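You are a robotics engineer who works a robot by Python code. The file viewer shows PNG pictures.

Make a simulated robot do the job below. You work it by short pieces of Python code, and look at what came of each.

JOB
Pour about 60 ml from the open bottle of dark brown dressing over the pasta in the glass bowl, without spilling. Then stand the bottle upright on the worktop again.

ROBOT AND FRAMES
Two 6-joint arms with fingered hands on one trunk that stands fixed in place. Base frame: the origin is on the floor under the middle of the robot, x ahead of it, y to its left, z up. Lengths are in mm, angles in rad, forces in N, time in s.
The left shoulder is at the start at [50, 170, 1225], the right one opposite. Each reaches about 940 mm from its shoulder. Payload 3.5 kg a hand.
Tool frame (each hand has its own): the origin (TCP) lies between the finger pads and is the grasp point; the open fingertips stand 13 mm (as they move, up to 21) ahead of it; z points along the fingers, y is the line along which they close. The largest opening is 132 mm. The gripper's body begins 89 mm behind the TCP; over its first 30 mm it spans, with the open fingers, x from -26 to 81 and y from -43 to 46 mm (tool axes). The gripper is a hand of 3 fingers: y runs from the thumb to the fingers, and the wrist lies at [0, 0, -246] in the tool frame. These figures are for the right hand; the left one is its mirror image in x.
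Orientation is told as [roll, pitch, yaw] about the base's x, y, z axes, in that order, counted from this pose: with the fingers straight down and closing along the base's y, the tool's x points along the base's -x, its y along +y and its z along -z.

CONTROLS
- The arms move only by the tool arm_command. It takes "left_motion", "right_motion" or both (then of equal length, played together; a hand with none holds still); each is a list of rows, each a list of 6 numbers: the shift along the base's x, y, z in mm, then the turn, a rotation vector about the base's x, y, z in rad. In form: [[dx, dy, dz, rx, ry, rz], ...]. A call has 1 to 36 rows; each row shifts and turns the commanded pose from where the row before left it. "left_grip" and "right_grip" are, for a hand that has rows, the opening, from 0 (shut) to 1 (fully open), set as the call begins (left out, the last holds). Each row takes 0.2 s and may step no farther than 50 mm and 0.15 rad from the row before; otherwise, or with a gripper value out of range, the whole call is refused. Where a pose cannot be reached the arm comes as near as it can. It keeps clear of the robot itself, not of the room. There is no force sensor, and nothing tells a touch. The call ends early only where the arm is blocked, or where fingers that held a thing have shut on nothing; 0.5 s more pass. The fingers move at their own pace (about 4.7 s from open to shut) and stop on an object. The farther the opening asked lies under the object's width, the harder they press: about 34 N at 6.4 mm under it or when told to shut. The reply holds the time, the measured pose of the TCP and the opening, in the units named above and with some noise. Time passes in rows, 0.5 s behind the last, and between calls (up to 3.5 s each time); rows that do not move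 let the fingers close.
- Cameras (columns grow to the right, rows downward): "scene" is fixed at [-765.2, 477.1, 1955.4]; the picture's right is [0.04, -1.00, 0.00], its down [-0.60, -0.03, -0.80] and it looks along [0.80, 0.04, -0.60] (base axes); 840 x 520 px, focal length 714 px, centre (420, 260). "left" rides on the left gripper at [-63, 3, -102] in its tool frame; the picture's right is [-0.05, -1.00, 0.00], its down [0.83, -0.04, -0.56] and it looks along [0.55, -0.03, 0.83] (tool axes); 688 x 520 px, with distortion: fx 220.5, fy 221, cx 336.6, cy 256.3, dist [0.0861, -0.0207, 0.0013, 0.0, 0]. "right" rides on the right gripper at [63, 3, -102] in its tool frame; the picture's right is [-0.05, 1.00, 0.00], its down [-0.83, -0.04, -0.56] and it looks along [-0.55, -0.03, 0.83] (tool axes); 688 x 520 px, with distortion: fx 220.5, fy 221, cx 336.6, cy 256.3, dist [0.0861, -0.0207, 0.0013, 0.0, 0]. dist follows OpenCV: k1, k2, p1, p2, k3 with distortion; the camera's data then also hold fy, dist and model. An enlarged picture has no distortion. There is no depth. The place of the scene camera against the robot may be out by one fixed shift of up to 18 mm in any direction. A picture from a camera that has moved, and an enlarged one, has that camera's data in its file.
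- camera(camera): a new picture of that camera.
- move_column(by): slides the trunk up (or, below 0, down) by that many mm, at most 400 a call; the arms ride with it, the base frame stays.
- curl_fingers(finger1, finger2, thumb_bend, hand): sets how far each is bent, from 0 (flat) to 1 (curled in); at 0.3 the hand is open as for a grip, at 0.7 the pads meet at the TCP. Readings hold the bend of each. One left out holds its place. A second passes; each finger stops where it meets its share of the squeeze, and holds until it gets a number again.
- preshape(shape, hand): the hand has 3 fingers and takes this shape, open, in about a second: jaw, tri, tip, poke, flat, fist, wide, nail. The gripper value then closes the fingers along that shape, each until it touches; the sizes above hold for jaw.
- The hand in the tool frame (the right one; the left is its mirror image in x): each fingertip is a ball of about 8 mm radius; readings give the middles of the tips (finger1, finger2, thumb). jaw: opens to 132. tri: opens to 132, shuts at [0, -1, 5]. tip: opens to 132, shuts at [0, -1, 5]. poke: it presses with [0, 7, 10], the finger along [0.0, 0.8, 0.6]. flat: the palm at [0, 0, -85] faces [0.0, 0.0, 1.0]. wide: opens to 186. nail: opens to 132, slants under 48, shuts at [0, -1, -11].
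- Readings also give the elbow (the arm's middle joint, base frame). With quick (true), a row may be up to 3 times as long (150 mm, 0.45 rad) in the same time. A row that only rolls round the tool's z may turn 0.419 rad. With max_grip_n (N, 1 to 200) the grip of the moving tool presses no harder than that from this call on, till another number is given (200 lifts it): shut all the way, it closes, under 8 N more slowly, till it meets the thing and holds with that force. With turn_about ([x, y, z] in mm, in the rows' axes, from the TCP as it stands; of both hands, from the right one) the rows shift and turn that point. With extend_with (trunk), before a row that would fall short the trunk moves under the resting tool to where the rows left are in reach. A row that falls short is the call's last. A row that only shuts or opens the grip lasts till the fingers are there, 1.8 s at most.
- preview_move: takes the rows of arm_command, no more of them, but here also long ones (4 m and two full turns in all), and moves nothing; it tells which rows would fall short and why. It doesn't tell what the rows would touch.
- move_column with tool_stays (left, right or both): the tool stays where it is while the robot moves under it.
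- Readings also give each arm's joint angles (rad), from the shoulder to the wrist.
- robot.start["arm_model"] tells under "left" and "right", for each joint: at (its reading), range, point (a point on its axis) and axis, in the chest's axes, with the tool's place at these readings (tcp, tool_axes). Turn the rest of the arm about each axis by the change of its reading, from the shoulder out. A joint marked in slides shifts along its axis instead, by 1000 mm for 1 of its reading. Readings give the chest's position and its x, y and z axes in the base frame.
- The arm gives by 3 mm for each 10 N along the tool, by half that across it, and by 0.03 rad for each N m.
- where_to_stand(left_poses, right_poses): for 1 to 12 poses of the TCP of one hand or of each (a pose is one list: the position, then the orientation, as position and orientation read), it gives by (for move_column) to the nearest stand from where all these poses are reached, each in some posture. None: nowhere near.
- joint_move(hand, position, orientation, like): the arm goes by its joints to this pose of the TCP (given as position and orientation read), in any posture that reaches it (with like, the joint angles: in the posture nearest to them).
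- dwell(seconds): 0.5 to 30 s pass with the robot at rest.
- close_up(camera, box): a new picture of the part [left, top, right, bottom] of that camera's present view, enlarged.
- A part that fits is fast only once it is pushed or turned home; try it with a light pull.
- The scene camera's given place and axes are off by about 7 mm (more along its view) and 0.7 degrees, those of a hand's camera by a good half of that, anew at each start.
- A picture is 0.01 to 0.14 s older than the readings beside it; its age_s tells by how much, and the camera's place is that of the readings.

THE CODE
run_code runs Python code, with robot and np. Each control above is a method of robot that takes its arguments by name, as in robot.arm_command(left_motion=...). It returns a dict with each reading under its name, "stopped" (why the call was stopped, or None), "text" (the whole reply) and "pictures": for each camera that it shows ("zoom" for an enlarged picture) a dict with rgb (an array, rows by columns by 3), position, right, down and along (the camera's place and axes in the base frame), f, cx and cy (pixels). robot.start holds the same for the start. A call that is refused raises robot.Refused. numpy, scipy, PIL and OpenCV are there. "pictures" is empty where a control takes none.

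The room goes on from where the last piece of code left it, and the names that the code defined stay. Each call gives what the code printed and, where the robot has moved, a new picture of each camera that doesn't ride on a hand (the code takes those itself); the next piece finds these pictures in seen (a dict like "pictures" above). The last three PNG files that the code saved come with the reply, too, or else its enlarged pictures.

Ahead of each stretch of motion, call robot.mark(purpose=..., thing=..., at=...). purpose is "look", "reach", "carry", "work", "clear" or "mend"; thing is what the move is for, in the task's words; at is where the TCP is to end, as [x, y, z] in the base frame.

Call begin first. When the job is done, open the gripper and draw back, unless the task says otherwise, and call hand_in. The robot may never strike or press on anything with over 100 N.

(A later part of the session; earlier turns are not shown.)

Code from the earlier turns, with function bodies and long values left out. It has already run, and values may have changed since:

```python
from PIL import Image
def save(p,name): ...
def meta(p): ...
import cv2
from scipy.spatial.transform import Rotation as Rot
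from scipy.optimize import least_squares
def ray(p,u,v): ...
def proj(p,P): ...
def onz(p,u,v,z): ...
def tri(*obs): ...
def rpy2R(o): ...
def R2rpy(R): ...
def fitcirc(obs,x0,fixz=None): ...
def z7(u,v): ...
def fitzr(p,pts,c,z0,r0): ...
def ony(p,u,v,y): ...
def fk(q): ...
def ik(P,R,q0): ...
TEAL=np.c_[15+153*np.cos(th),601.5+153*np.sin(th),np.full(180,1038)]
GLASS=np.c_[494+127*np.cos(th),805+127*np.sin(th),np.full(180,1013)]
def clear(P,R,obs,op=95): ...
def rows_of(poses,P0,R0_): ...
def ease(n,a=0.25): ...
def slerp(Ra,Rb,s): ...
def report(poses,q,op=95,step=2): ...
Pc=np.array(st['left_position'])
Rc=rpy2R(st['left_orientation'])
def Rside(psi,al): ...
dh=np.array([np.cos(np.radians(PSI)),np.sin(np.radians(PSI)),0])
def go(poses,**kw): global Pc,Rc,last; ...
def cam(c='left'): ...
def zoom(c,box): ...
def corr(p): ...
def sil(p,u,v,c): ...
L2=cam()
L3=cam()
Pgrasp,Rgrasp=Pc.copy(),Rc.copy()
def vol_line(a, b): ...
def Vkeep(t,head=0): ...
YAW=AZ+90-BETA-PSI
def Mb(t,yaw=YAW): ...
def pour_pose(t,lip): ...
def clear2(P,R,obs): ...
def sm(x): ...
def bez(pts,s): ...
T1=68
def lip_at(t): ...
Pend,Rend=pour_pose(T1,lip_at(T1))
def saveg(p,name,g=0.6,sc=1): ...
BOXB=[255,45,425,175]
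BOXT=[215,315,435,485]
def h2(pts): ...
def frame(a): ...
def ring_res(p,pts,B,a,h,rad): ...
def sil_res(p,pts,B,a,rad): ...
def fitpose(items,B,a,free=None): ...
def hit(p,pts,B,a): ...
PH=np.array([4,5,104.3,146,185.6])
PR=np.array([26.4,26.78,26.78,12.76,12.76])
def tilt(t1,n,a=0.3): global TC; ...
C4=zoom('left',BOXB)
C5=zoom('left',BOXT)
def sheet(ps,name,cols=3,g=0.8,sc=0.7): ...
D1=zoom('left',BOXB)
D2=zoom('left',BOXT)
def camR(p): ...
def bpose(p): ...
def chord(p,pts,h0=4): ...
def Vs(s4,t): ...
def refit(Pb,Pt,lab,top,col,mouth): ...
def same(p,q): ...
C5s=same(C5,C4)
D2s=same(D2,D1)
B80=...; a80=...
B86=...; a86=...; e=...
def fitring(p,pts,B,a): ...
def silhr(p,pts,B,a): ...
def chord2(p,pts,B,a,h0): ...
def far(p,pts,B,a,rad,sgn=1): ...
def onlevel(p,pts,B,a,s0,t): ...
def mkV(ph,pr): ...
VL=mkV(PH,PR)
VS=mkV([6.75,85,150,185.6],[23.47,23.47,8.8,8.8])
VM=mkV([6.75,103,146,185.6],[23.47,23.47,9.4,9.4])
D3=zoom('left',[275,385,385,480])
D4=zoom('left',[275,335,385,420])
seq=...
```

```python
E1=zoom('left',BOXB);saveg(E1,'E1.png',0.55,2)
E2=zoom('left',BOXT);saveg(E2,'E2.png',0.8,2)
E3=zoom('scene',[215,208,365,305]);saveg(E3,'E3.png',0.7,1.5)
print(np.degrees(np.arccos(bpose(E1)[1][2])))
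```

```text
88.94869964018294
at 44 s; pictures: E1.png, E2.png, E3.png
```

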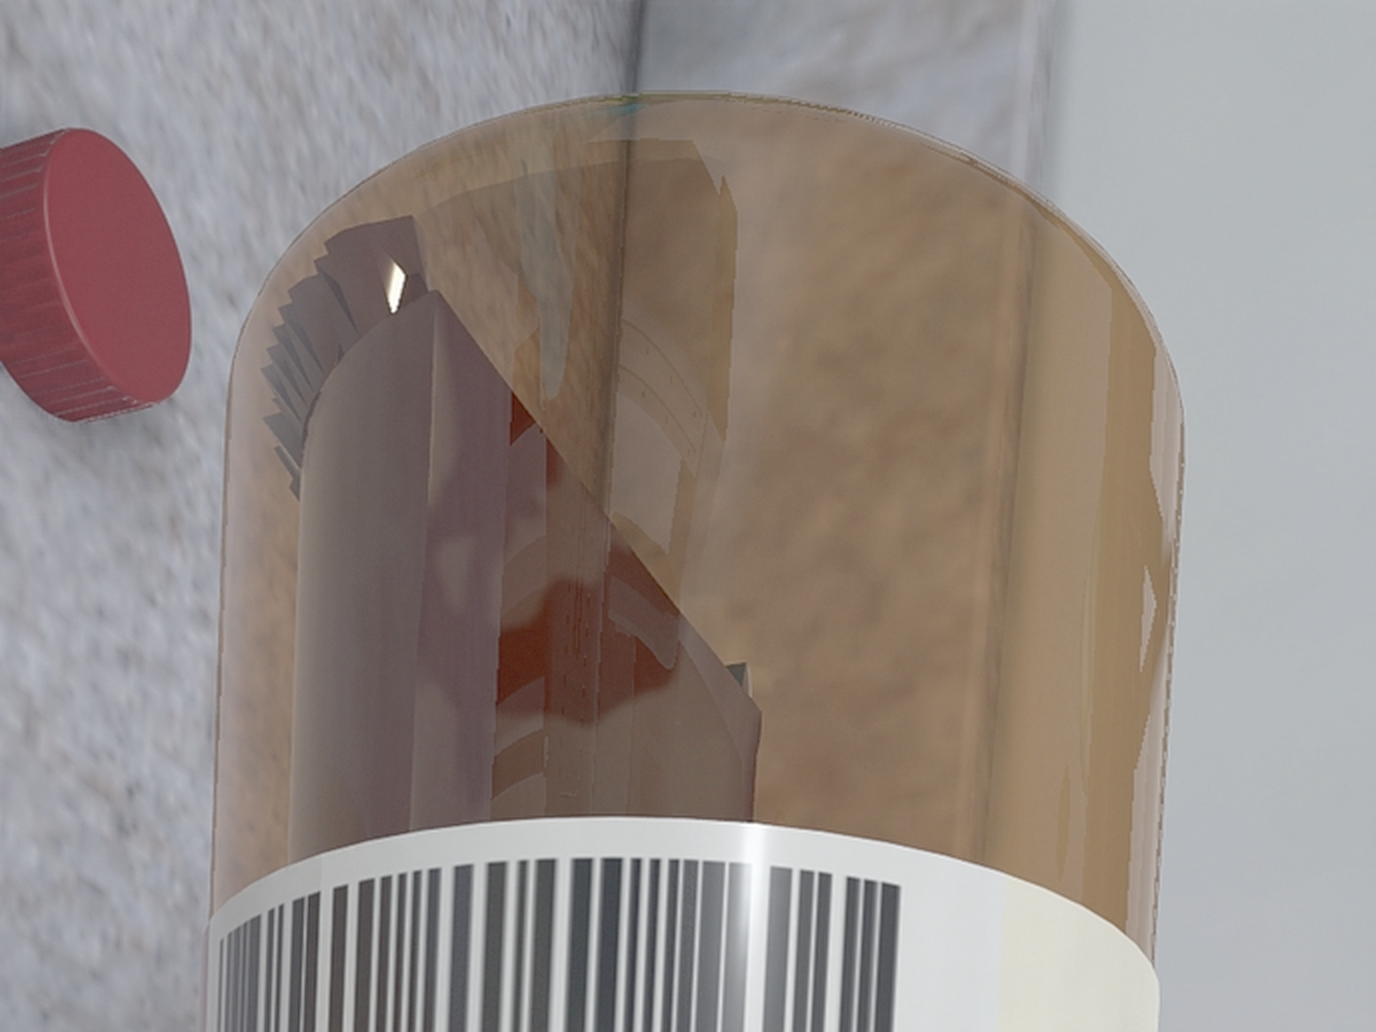

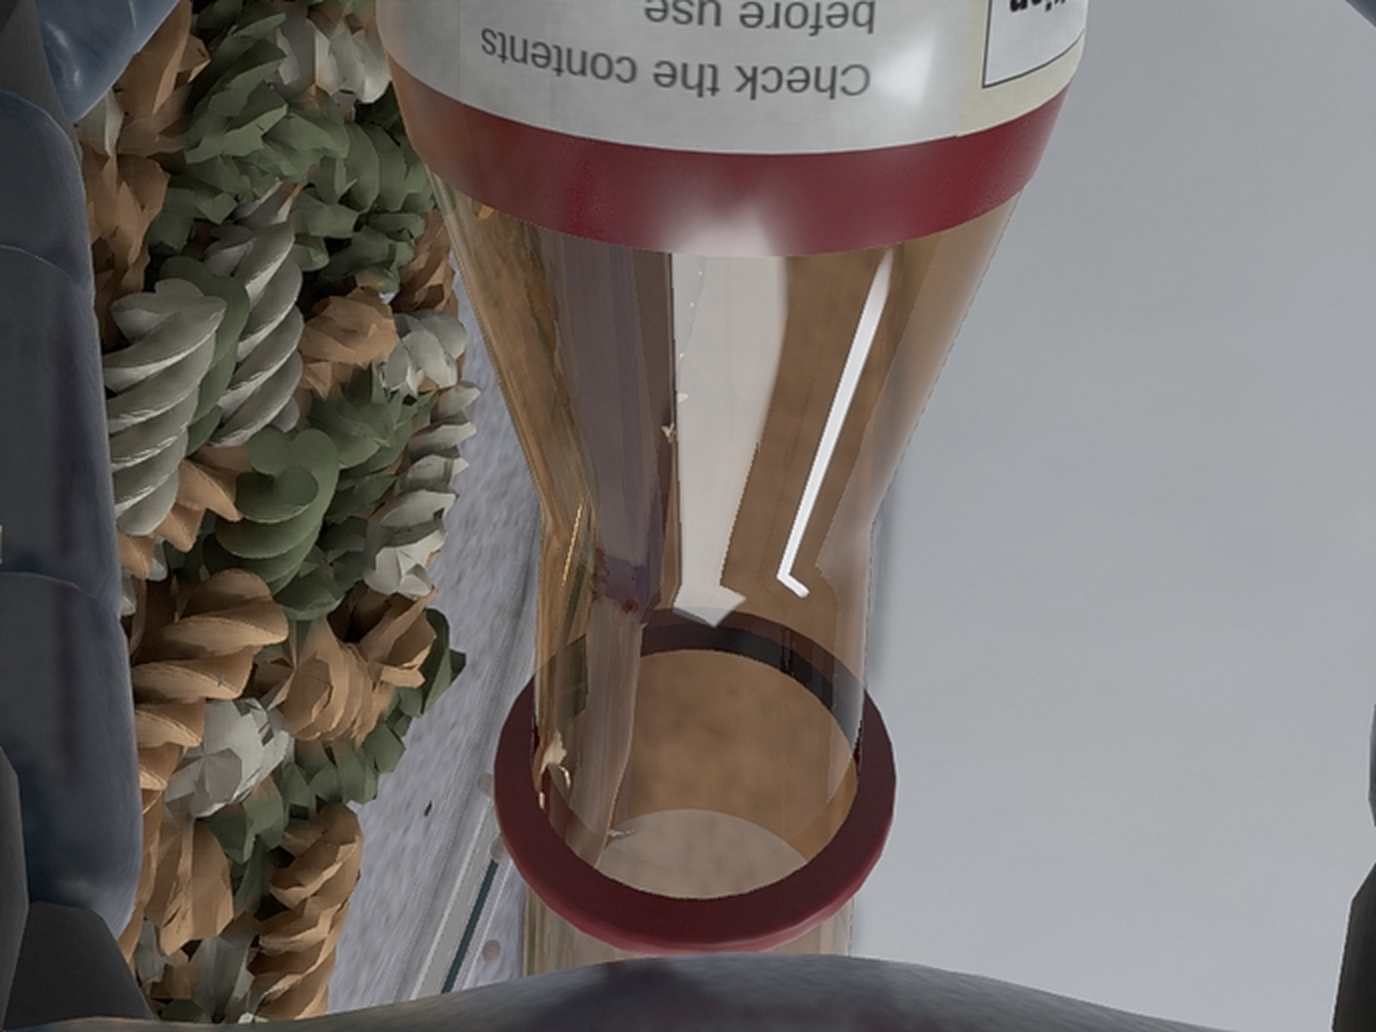

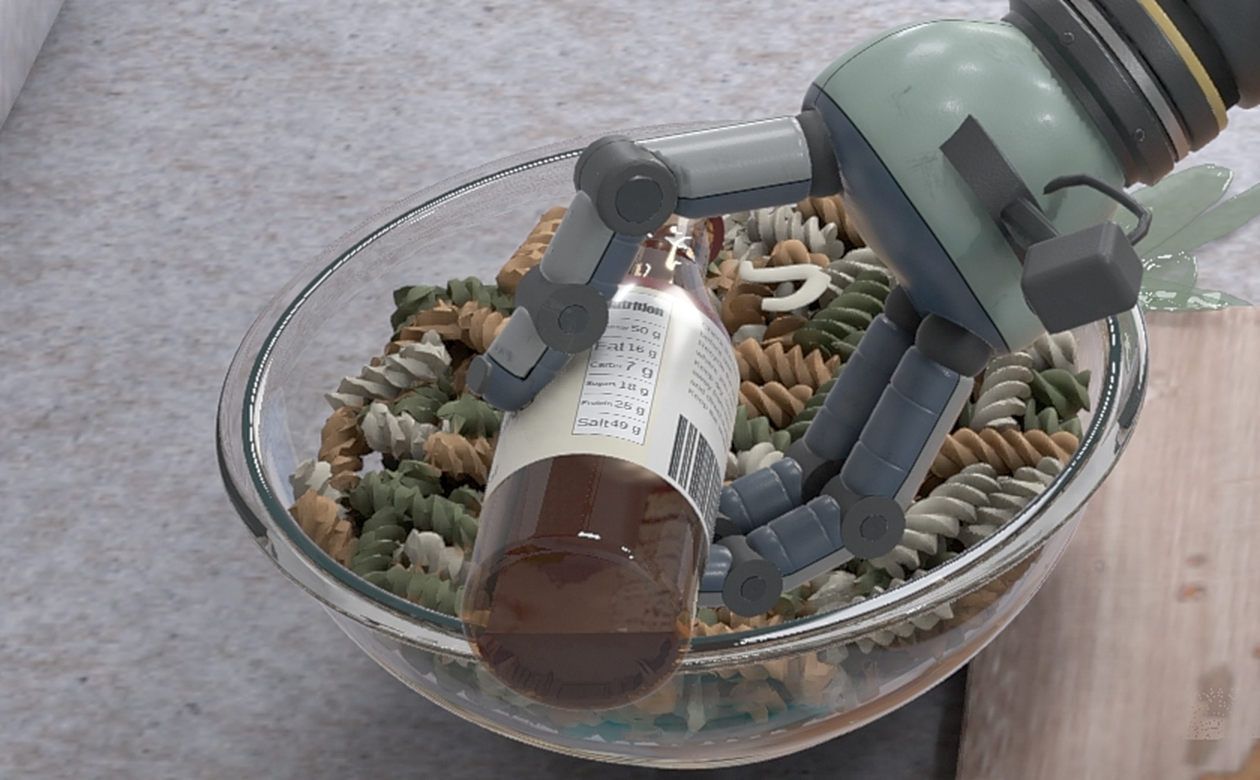

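```python
E2s=same(E2,E1)
B90,a90,_,e=refit(E1,E2s,[(270,873),(400,836),(520,821),(640,817),(780,825),(920,849),(1040,886),(1112,924)],[(500,212),(590,242),(760,256),(900,242),(1022,189)],[(494,779),(600,930),(810,923),(896,784),(700,609)],[(600,837),(690,809),(808,861)]);t90=np.degrees(np.arccos(a90[2]));print(t90,e)
c=chord2(E1,h2([(440,296),(512,388),(610,522),(680,612),(755,705)]),B90,a90,6.75);print(c)
print(far(E1,h2([(436,300),(428,500),(418,690),(410,828)]),B90,a90,23.47,-1),far(E1,h2([(760,725),(756,800)]),B90,a90,23.47))
s90=c[:,1].mean()
for bias in(.55,0,-.4):
    print(bias,[(round(V(15.55,79.44+bias),1),round(V(15.55,79.44+bias)-V(s90,t90+bias),1)) for V in(VL,VM,VS)])
```

```text
89.21838112440561 0.20133289332130755
[[-22.53   -4.701]
 [-15.076  -4.682]
 [ -2.09   -5.039]
 [  8.69   -5.073]
 [ 22.152  -4.932]]
[[ 7.261 -4.621 -4.522]
 [16.785 -4.652 -4.422]
 [25.904 -4.842 -4.488]
 [32.596 -5.033 -4.588]] [[ 7.817 -4.8   -4.693]
 [13.118 -4.829 -4.65 ]]
0.55 [(np.float64(169.6), np.float64(61.0)), (np.float64(127.0), np.float64(52.9)), (np.float64(120.6), np.float64(52.6))]
0 [(np.float64(165.1), np.float64(62.0)), (np.float64(123.5), np.float64(53.7)), (np.float64(117.4), np.float64(53.4))]
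-0.4 [(np.float64(162.0), np.float64(62.7)), (np.float64(121.0), np.float64(54.2)), (np.float64(115.1), np.float64(53.7))]
at 44 s; pictures: none, as the robot has not moved
```

```python
r=tilt(90.75,2)
d=robot.dwell(seconds=2.5)
F1=zoom('left',BOXB);saveg(F1,'F1.png',0.55,2)
robot.mark(purpose='work',thing='end the pour over the glass bowl',at=[float(x) for x in pour_pose(68,lip_at(68))[0]])
r=tilt(68,8)
G1=zoom('left',BOXB);saveg(G1,'G1.png',0.55,2)
G2=zoom('left',BOXT);saveg(G2,'G2.png',0.8,2)
```

```text
t 45.0 stopped None P [ 365.1  797.7 1073.5] err [2.516 0.772 0.793] [-0.112 -0.035 -0.085] open 45.3 chest [0.5, 2.3, 1224.7]
t 50.9 stopped None P [ 367.   798.2 1073.3] err [-0.229  0.865  1.344] [-0.227  0.154  0.079] open 45.3 chest [0.5, 2.3, 1224.7]
at 51 s; pictures: scene, F1.png, G1.png, G2.png
```

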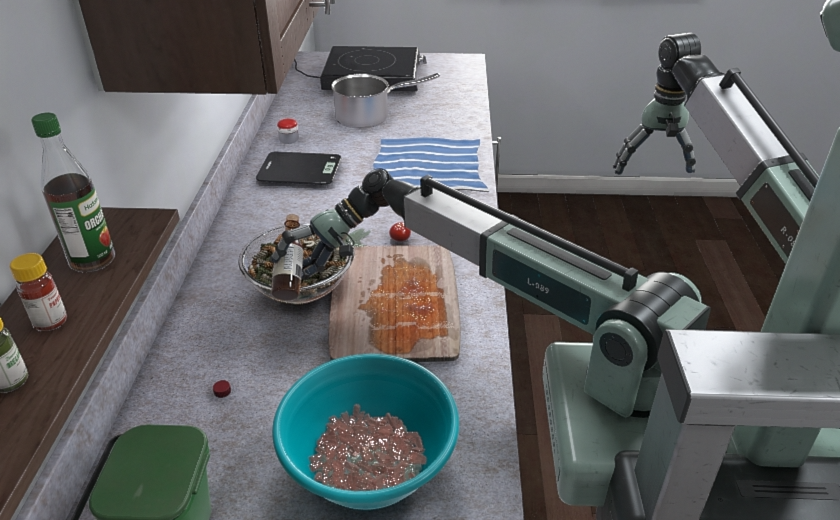

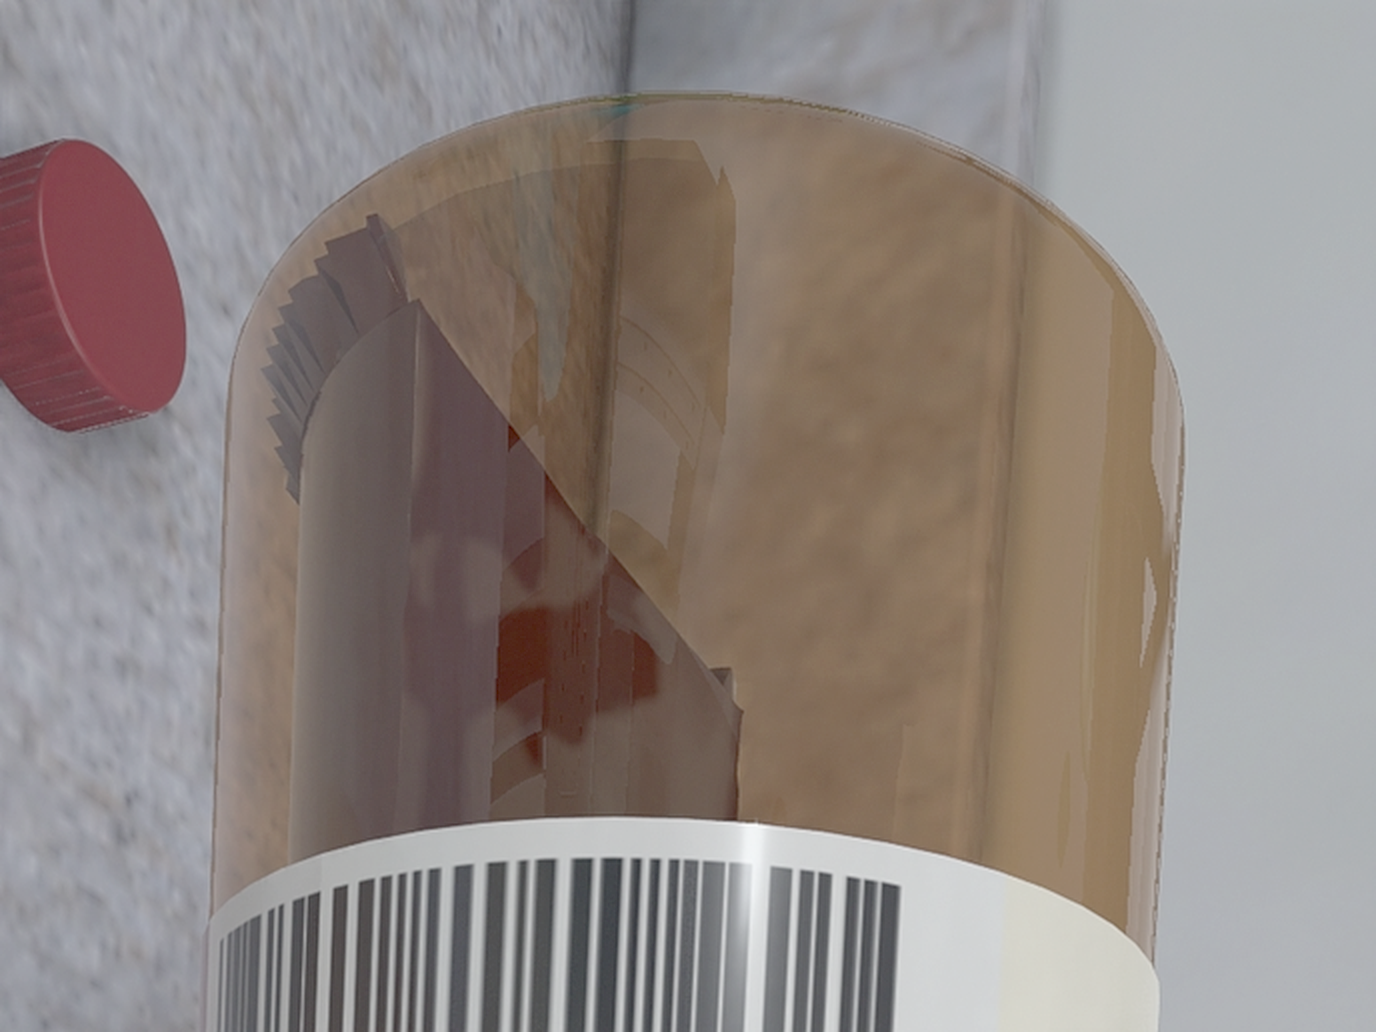

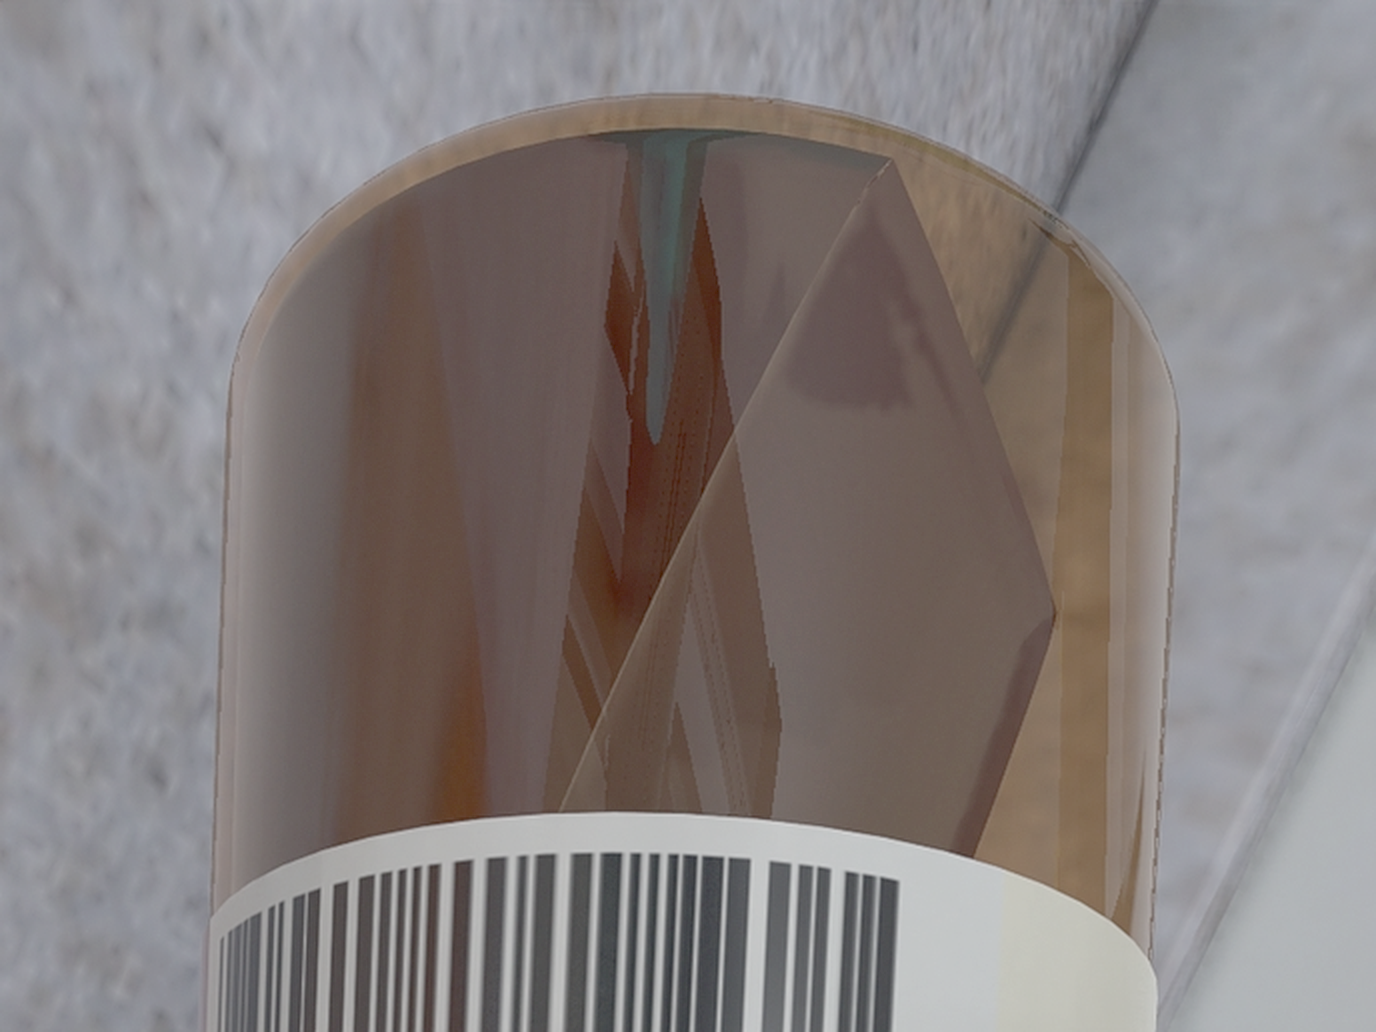

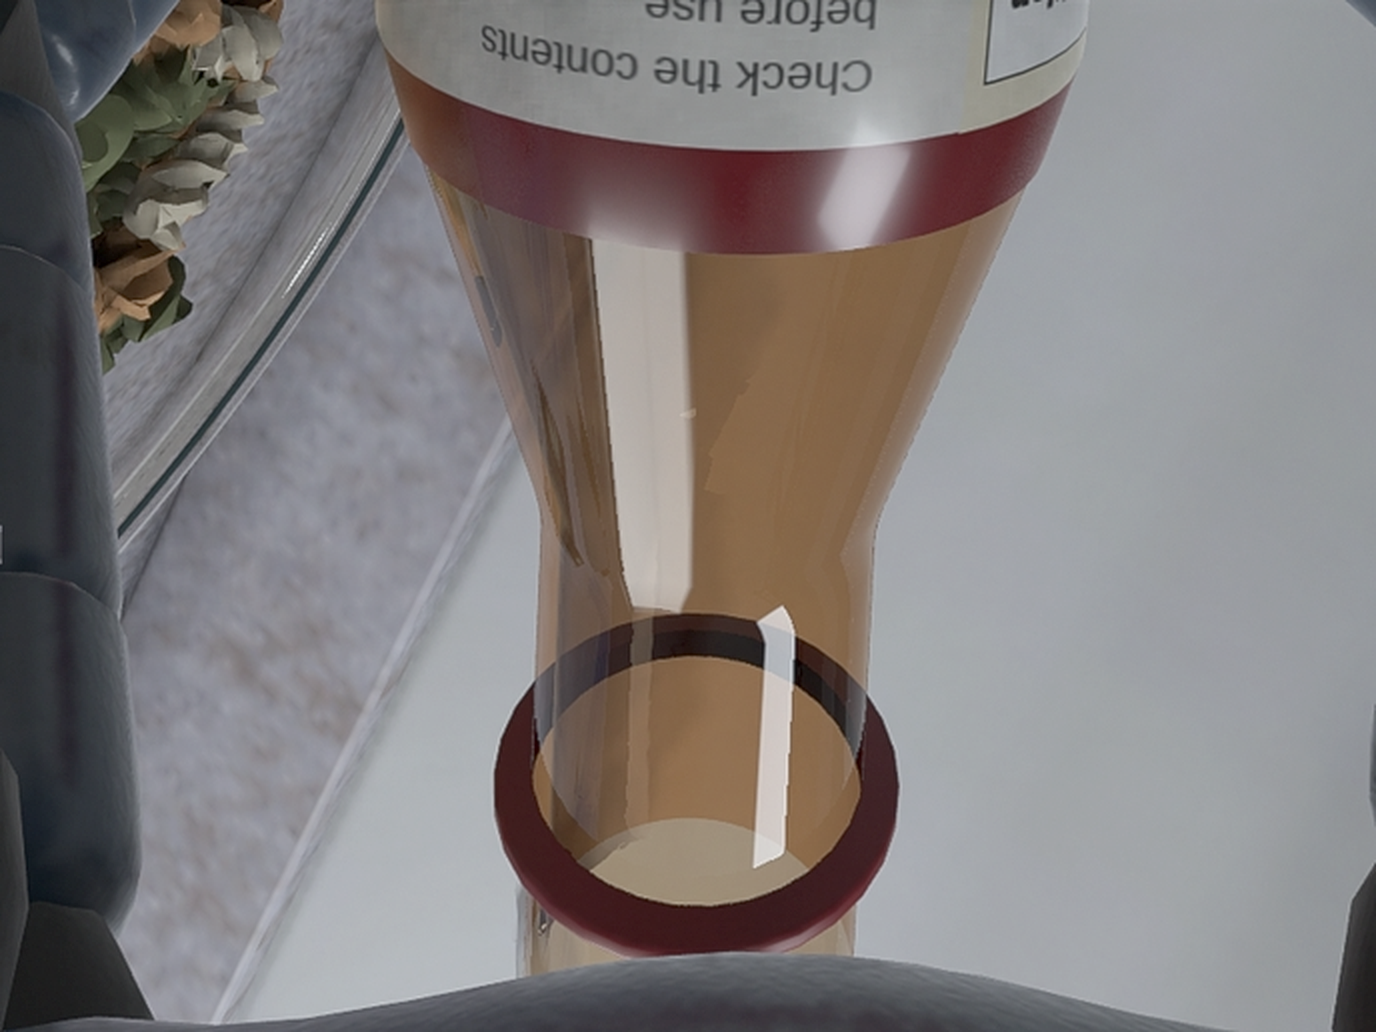

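```python
BG,aG=bpose(G1);tG=np.degrees(np.arccos(aG[2]))
HG=far(G1,h2([(888,163),(850,222),(790,330),(735,435),(660,585),(600,718),(561,808)]),BG,aG,26.78,-1);print(HG,tG)
b,a_=np.polyfit(HG[:,0],HG[:,1],1);print('tilt from line',np.degrees(np.arctan(-1/b)))
for n,V in(('L',VL),('M',VM),('S',VS)):
    print(n,[(round(V(22.46,66.73+bi,27.98),1),round(V(22.46,66.73+bi,27.98)-V(a_+b*20,tG+bi,20),1)) for bi in(0,.55)])
# seat of the bottle in the hand now against the moment of the grasp, from the same picture features
Lnow=cam()
def feats(La,Lb):
    ga=cv2.resize(cv2.cvtColor(La['rgb'].astype(np.uint8),cv2.COLOR_RGB2GRAY),None,fx=3,fy=3,interpolation=cv2.INTER_CUBIC).astype(np.float32)
    gb=cv2.resize(cv2.cvtColor(Lb['rgb'].astype(np.uint8),cv2.COLOR_RGB2GRAY),None,fx=3,fy=3,interpolation=cv2.INTER_CUBIC).astype(np.float32)
    hp=lambda g:g/(cv2.GaussianBlur(g,(0,0),8)+5)
    ga,gb=hp(ga),hp(gb);out=[]
    for u,v in[(300,160),(330,157),(360,161),(300,224),(330,224),(360,226),(320,260),(345,260),(310,290),(345,290),(310,320),(345,322),(380,200),(380,250),(378,300)]:
        t=ga[3*v-27:3*v+27,3*u-27:3*u+27];m=cv2.matchTemplate(gb[3*v-45:3*v+45,3*u-45:3*u+45],t,cv2.TM_CCOEFF_NORMED);_,mx,_,l=cv2.minMaxLoc(m);out.append((u,v,(l[0]-18)/3,(l[1]-18)/3,mx))
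    return np.array(out)
Fm=feats(L3,Lnow);print(Fm)
Image.fromarray(np.hstack([cv2.resize(((p['rgb'][40:490,250:430]/255.)**.6*255).astype(np.uint8),None,fx=3,fy=3,interpolation=cv2.INTER_CUBIC) for p in(L2,L3,Lnow)])).save('cmp.png')
print('if put back at the grasp pose',bpose(L3))
```

```text
[[ 4.478 17.228 17.605]
 [ 7.508 15.883 17.555]
 [12.747 13.731 17.629]
 [17.654 11.699 17.684]
 [24.477  8.812 17.704]
 [30.435  6.395 17.817]
 [34.455  4.753 17.883]] 66.91594560906447
tilt from line 67.43380679380566
L [(np.float64(167.5), np.float64(72.4)), (np.float64(169.9), np.float64(73.1))]
M [(np.float64(124.7), np.float64(57.0)), (np.float64(126.6), np.float64(57.7))]
S [(np.float64(121.1), np.float64(53.7)), (np.float64(122.7), np.float64(54.2))]
[[300.    160.      0.     -1.333   0.974]
 [330.    157.     -0.333  -2.      0.969]
 [360.    161.     -0.667  -2.      0.955]
 [300.    224.      0.     -2.333   0.963]
 [330.    224.      0.     -2.667   0.857]
 [360.    226.     -0.333  -2.667   0.887]
 [320.    260.     -0.333  -2.667   0.713]
 [345.    260.      0.     -2.667   0.903]
 [310.    290.     -0.333  -2.333   0.898]
 [345.    290.      0.     -2.333   0.879]
 [310.    320.     -0.333  -1.667   0.888]
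 [345.    322.      0.     -2.      0.895]
 [380.    200.     -0.333  -2.      0.872]
 [380.    250.      0.     -2.      0.875]
 [378.    300.      0.     -1.667   0.888]]
if put back at the grasp pose (array([ 69.694, 879.373, 910.408]), array([ 0.033, -0.037,  0.999]))
at 51 s; pictures: cmp.png
```

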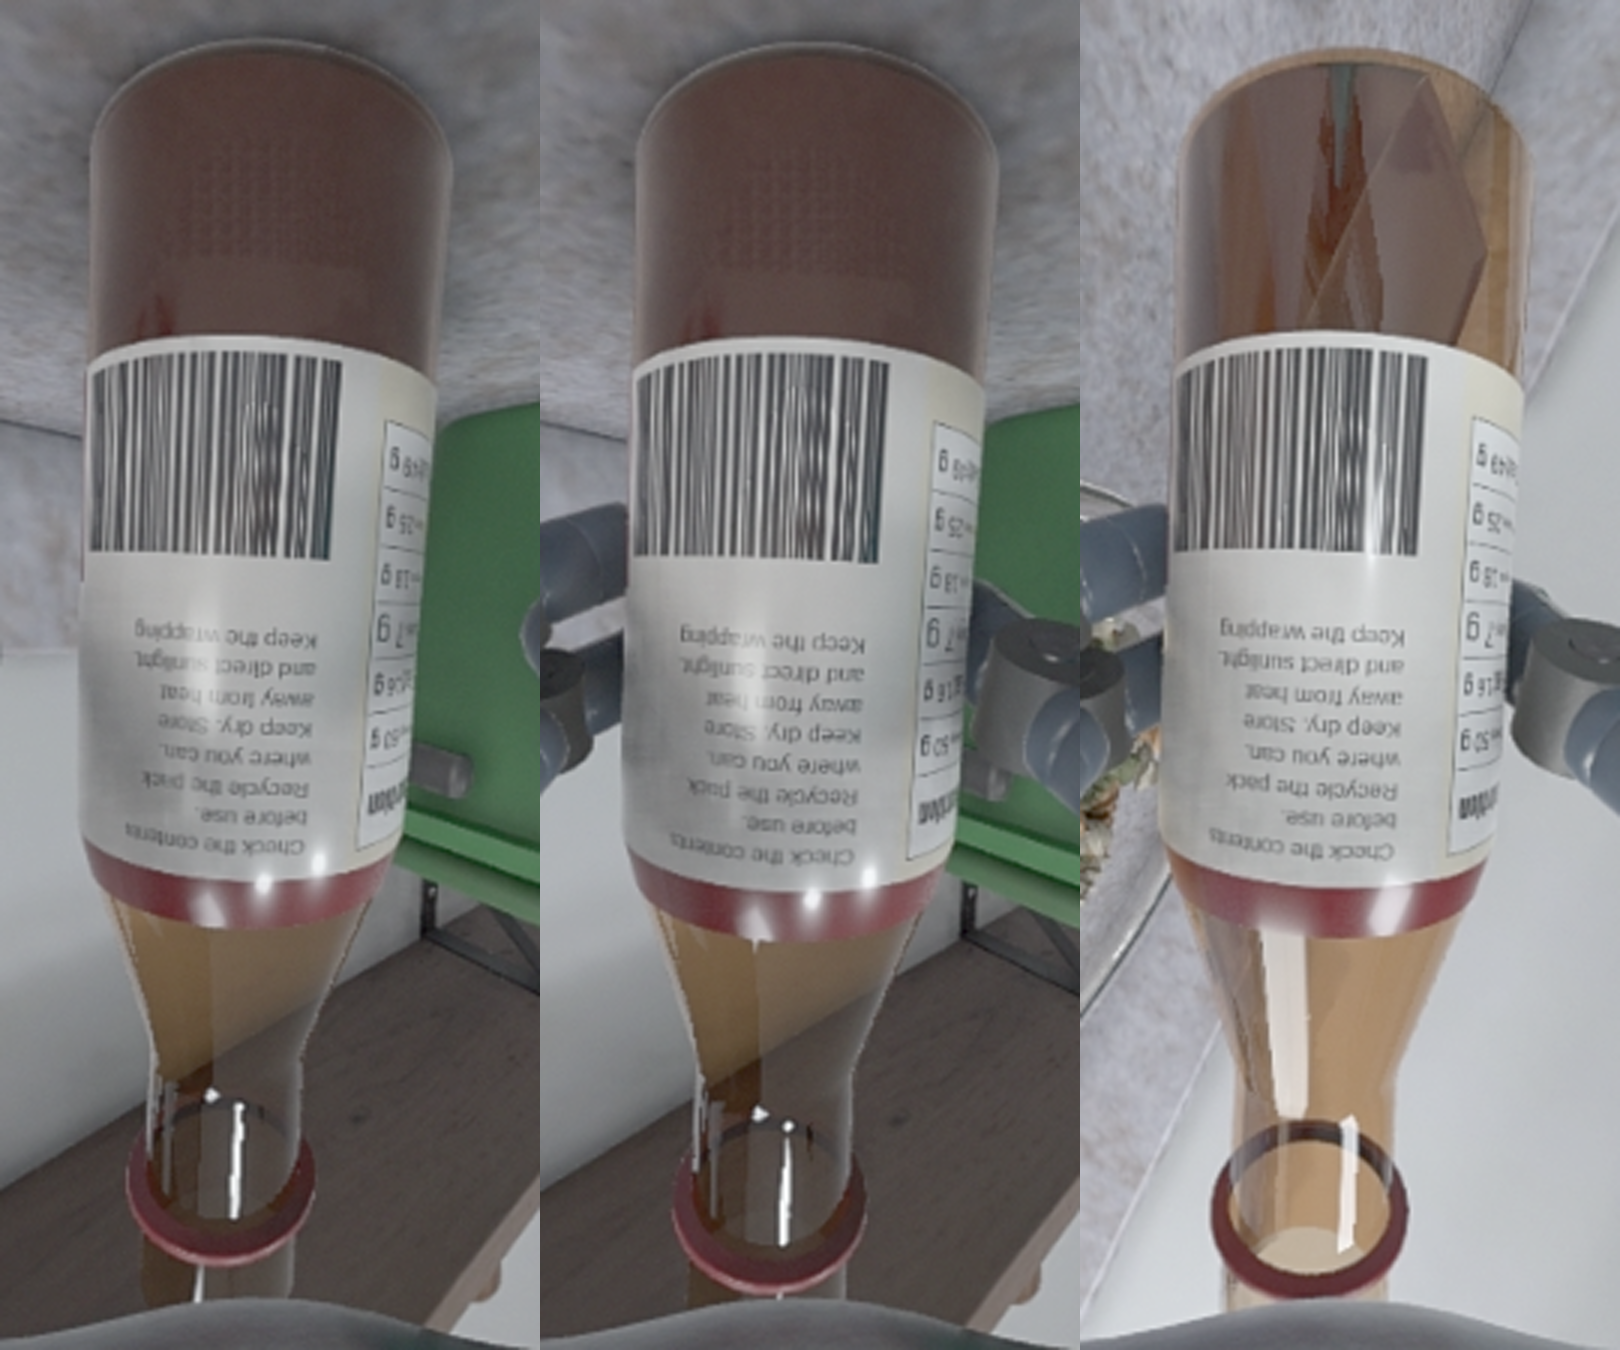

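```python
Cq=Rot.from_rotvec([-0.031,-0.023,0]).as_matrix()
Bheld=np.array([69.7,879.4,910.4])
Pplace=np.array([72,878,909.3])+Cq@(Pgrasp-Bheld);Rplace=Cq@Rgrasp;print(Pplace,Pgrasp)
ctrl=[Pplace,Pplace+[0,0,110],Pend+[-150,30,35],Pend]
back=[]
n=32;t=(np.arange(n)+.5)/n;v=np.sin(np.minimum(1,t/.2)*np.pi/2)*sm((1-t)/.33+.06);ss=1-np.cumsum(v)/v.sum()
for s in ss:
    s=max(s,0)
    back.append((bez(ctrl,s),slerp(Cq,np.eye(3),sm(s))@Mb(T1*sm((s-0.35)/0.75)/sm(0.65/0.75),YAW*sm((s-0.1)/0.8))@Rgrasp))
rows=np.array(rows_of(back,Pc,Rc));print(np.linalg.norm(rows[:,:3],axis=1).round(1),np.linalg.norm(rows[:,3:],axis=1).max())
print(min(clear(P,R,TEAL,80) for P,R in back),min(clear2(P,R,GLASS) for P,R in back))
robot.mark(purpose='carry',thing='stand the bottle upright on the worktop',at=[float(x) for x in Pplace])
r=go(back)
L6=cam();save(L6,'L6.png')
Image.fromarray(np.hstack([cv2.resize(((p['rgb'][40:490,250:430]/255.)**.6*255).astype(np.uint8),None,fx=2,fy=2,interpolation=cv2.INTER_CUBIC) for p in(L2,Lnow,L6)])).save('cmp.png')
A=zoom('scene',[150,345,290,450]);save(A,'A.png');print(bpose(L6))
```

```text
[ 68.626 883.201 980.428] [ 67.964 882.393 981.714]
[ 2.3  6.8 10.8 14.1 16.5 17.9 18.1 17.8 17.4 17.  16.6 16.2 15.7 15.1 14.6 14.  13.5 13.  12.4 12.  11.6 11.3 11.1 10.7  9.9  8.8  7.5  6.   4.3
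  2.7  1.4  0.4] 0.11852269968497638
(30, 'a') ((18, 'f'), 1021)
t 57.4 stopped None P [ 69.7 884.1 981.6] err [1.074 0.899 1.172] [-0.2    0.083  0.11 ] open 45.3 chest [0.1, 2.4, 1224.7]
(array([ 73.396, 878.725, 909.762]), array([ 0.013, -0.004,  1.   ]))
at 57 s; pictures: scene, L6.png, cmp.png, A.png
```

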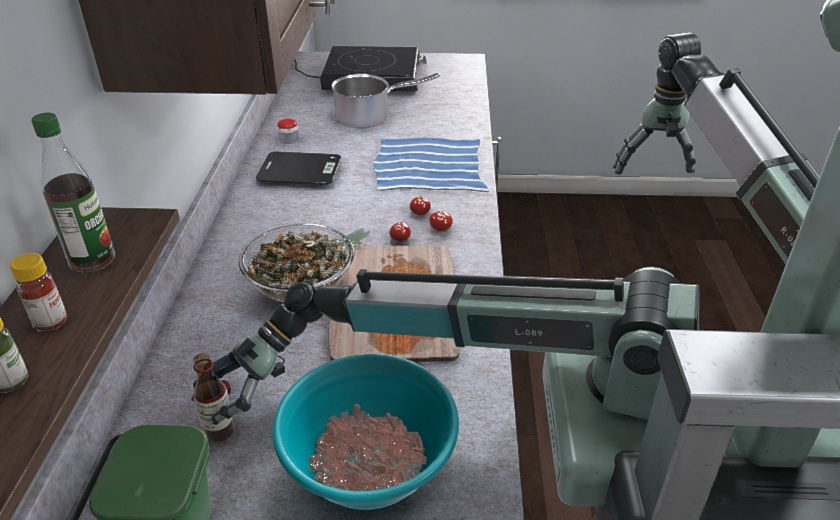

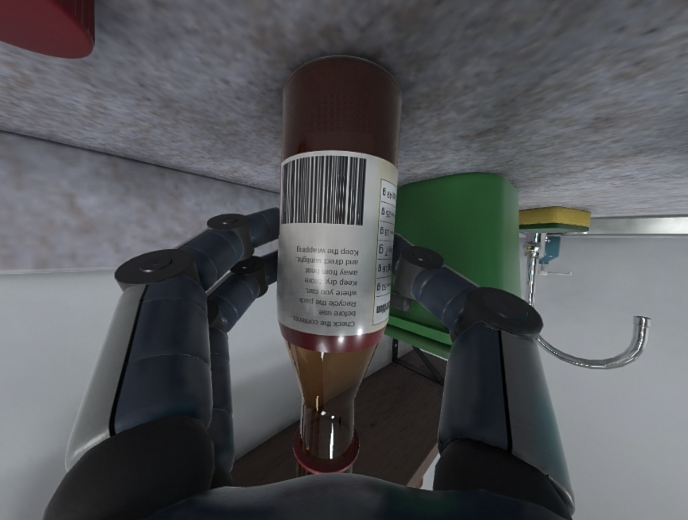

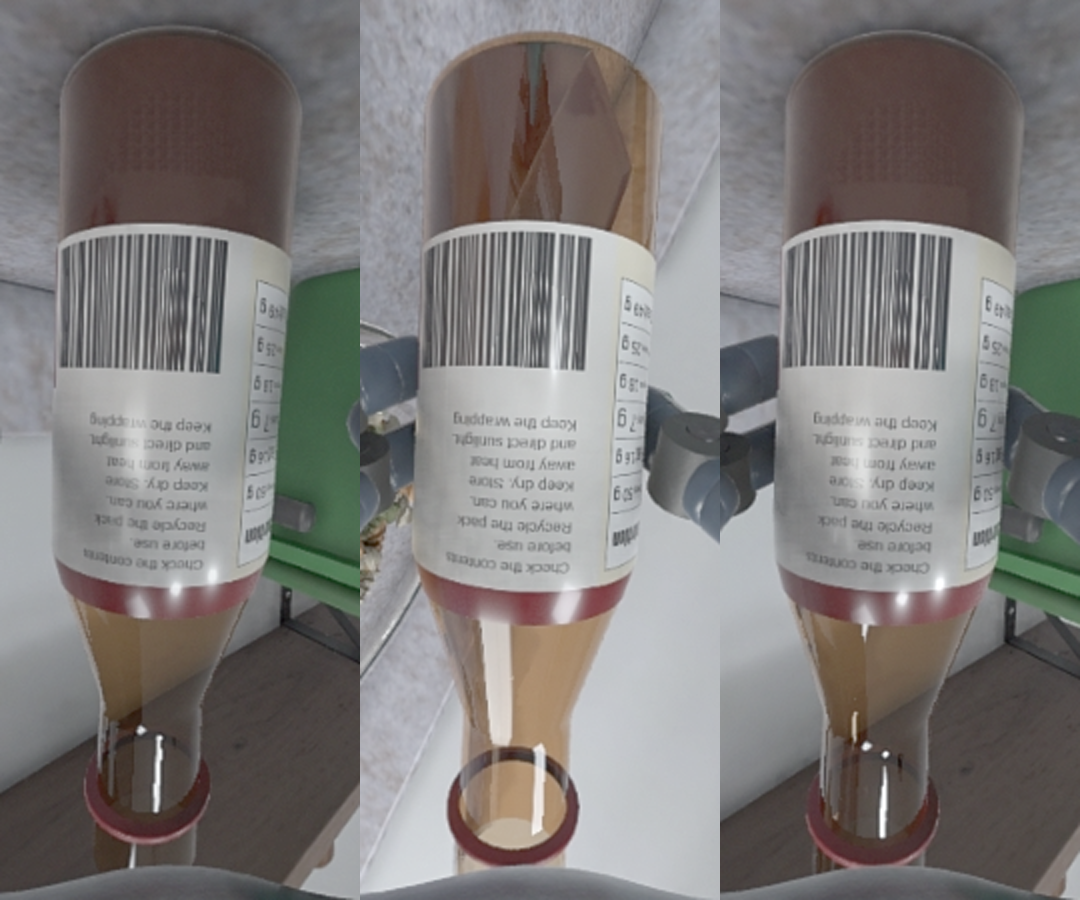

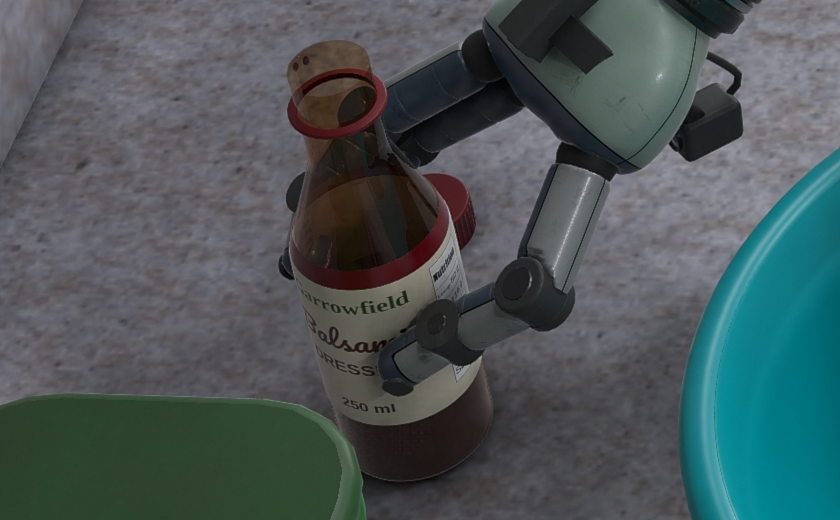

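```python
Pout=Pc-150*dh+[0,0,150]
robot.mark(purpose='clear',thing='open bottle of dark brown dressing',at=[float(x) for x in Pout])
r=go([(Pc,Rc)],left_grip=0.74)
assert r['left_opening']>85
P0=Pc.copy();ret=[(bez([P0,P0-90*dh+[0,0,62],Pout],s),Rc) for s in ease(11,0.35)]
print(min(clear(P,R,TEAL,100) for P,R in ret),min(clear(P,R,GLASS,100) for P,R in ret))
r=go(ret)
L7=cam();save(L7,'L7.png')
A=zoom('scene',[220,205,380,315]);save(A,'A.png')
A=zoom('scene',[120,290,380,460]);save(A,'A2.png')
```

```text
t 58.8 stopped None P [ 69.4 883.  980.5] err [ 0.774 -0.201  0.072] [-0.186 -0.02   0.019] open 96.8 chest [0.1, 2.3, 1224.7]
(19, 'f') (140, 'c')
t 61.4 stopped None P [ 169.7  771.5 1129.7] err [ 0.704 -0.23  -0.728] [-0.186 -0.02  -0.038] open 96.7 chest [0.2, 2.2, 1224.7]
at 61 s; pictures: scene, L7.png, A.png, A2.png
```

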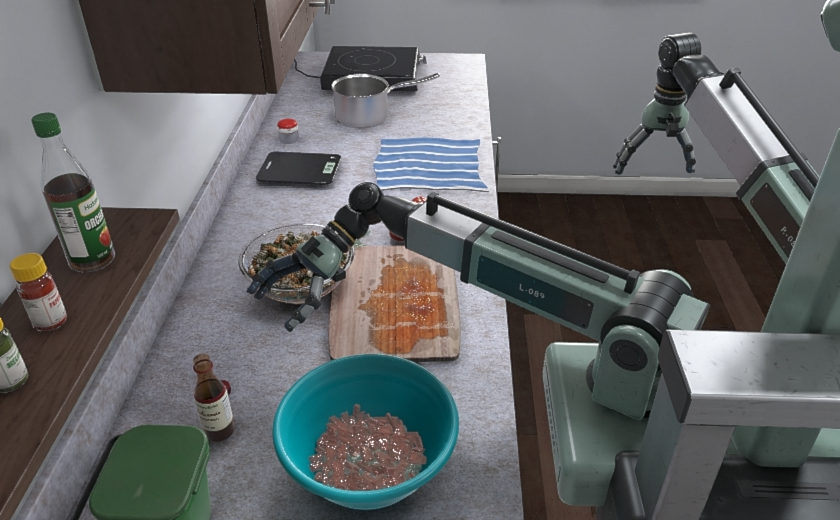

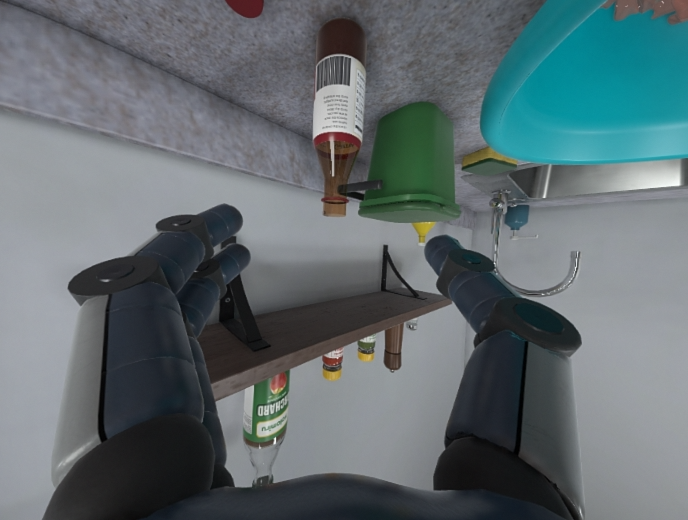

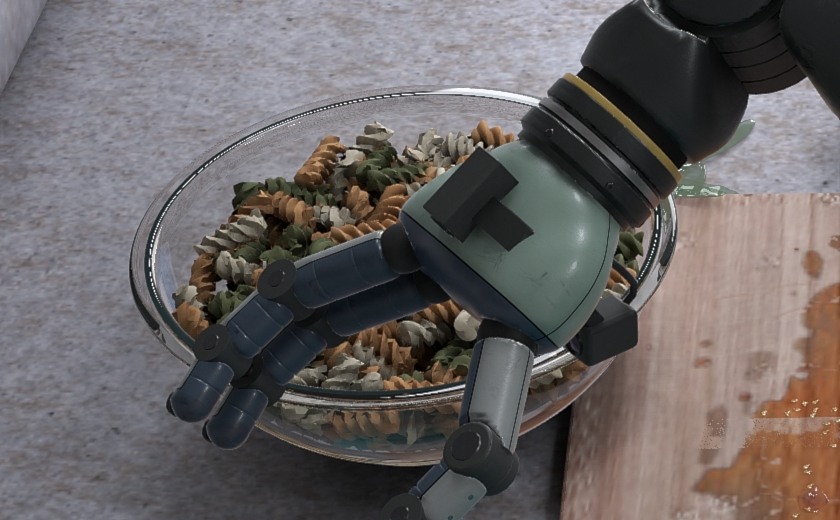

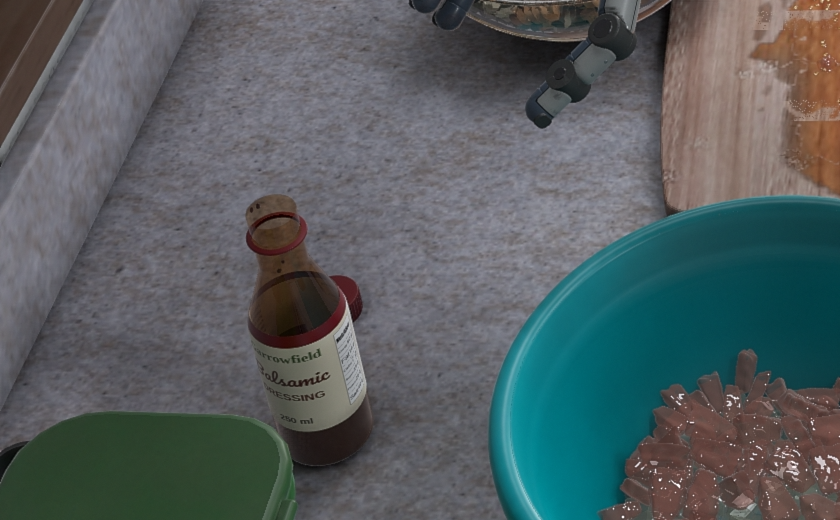

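Request:
hand_in()

```text
Handed in.
```

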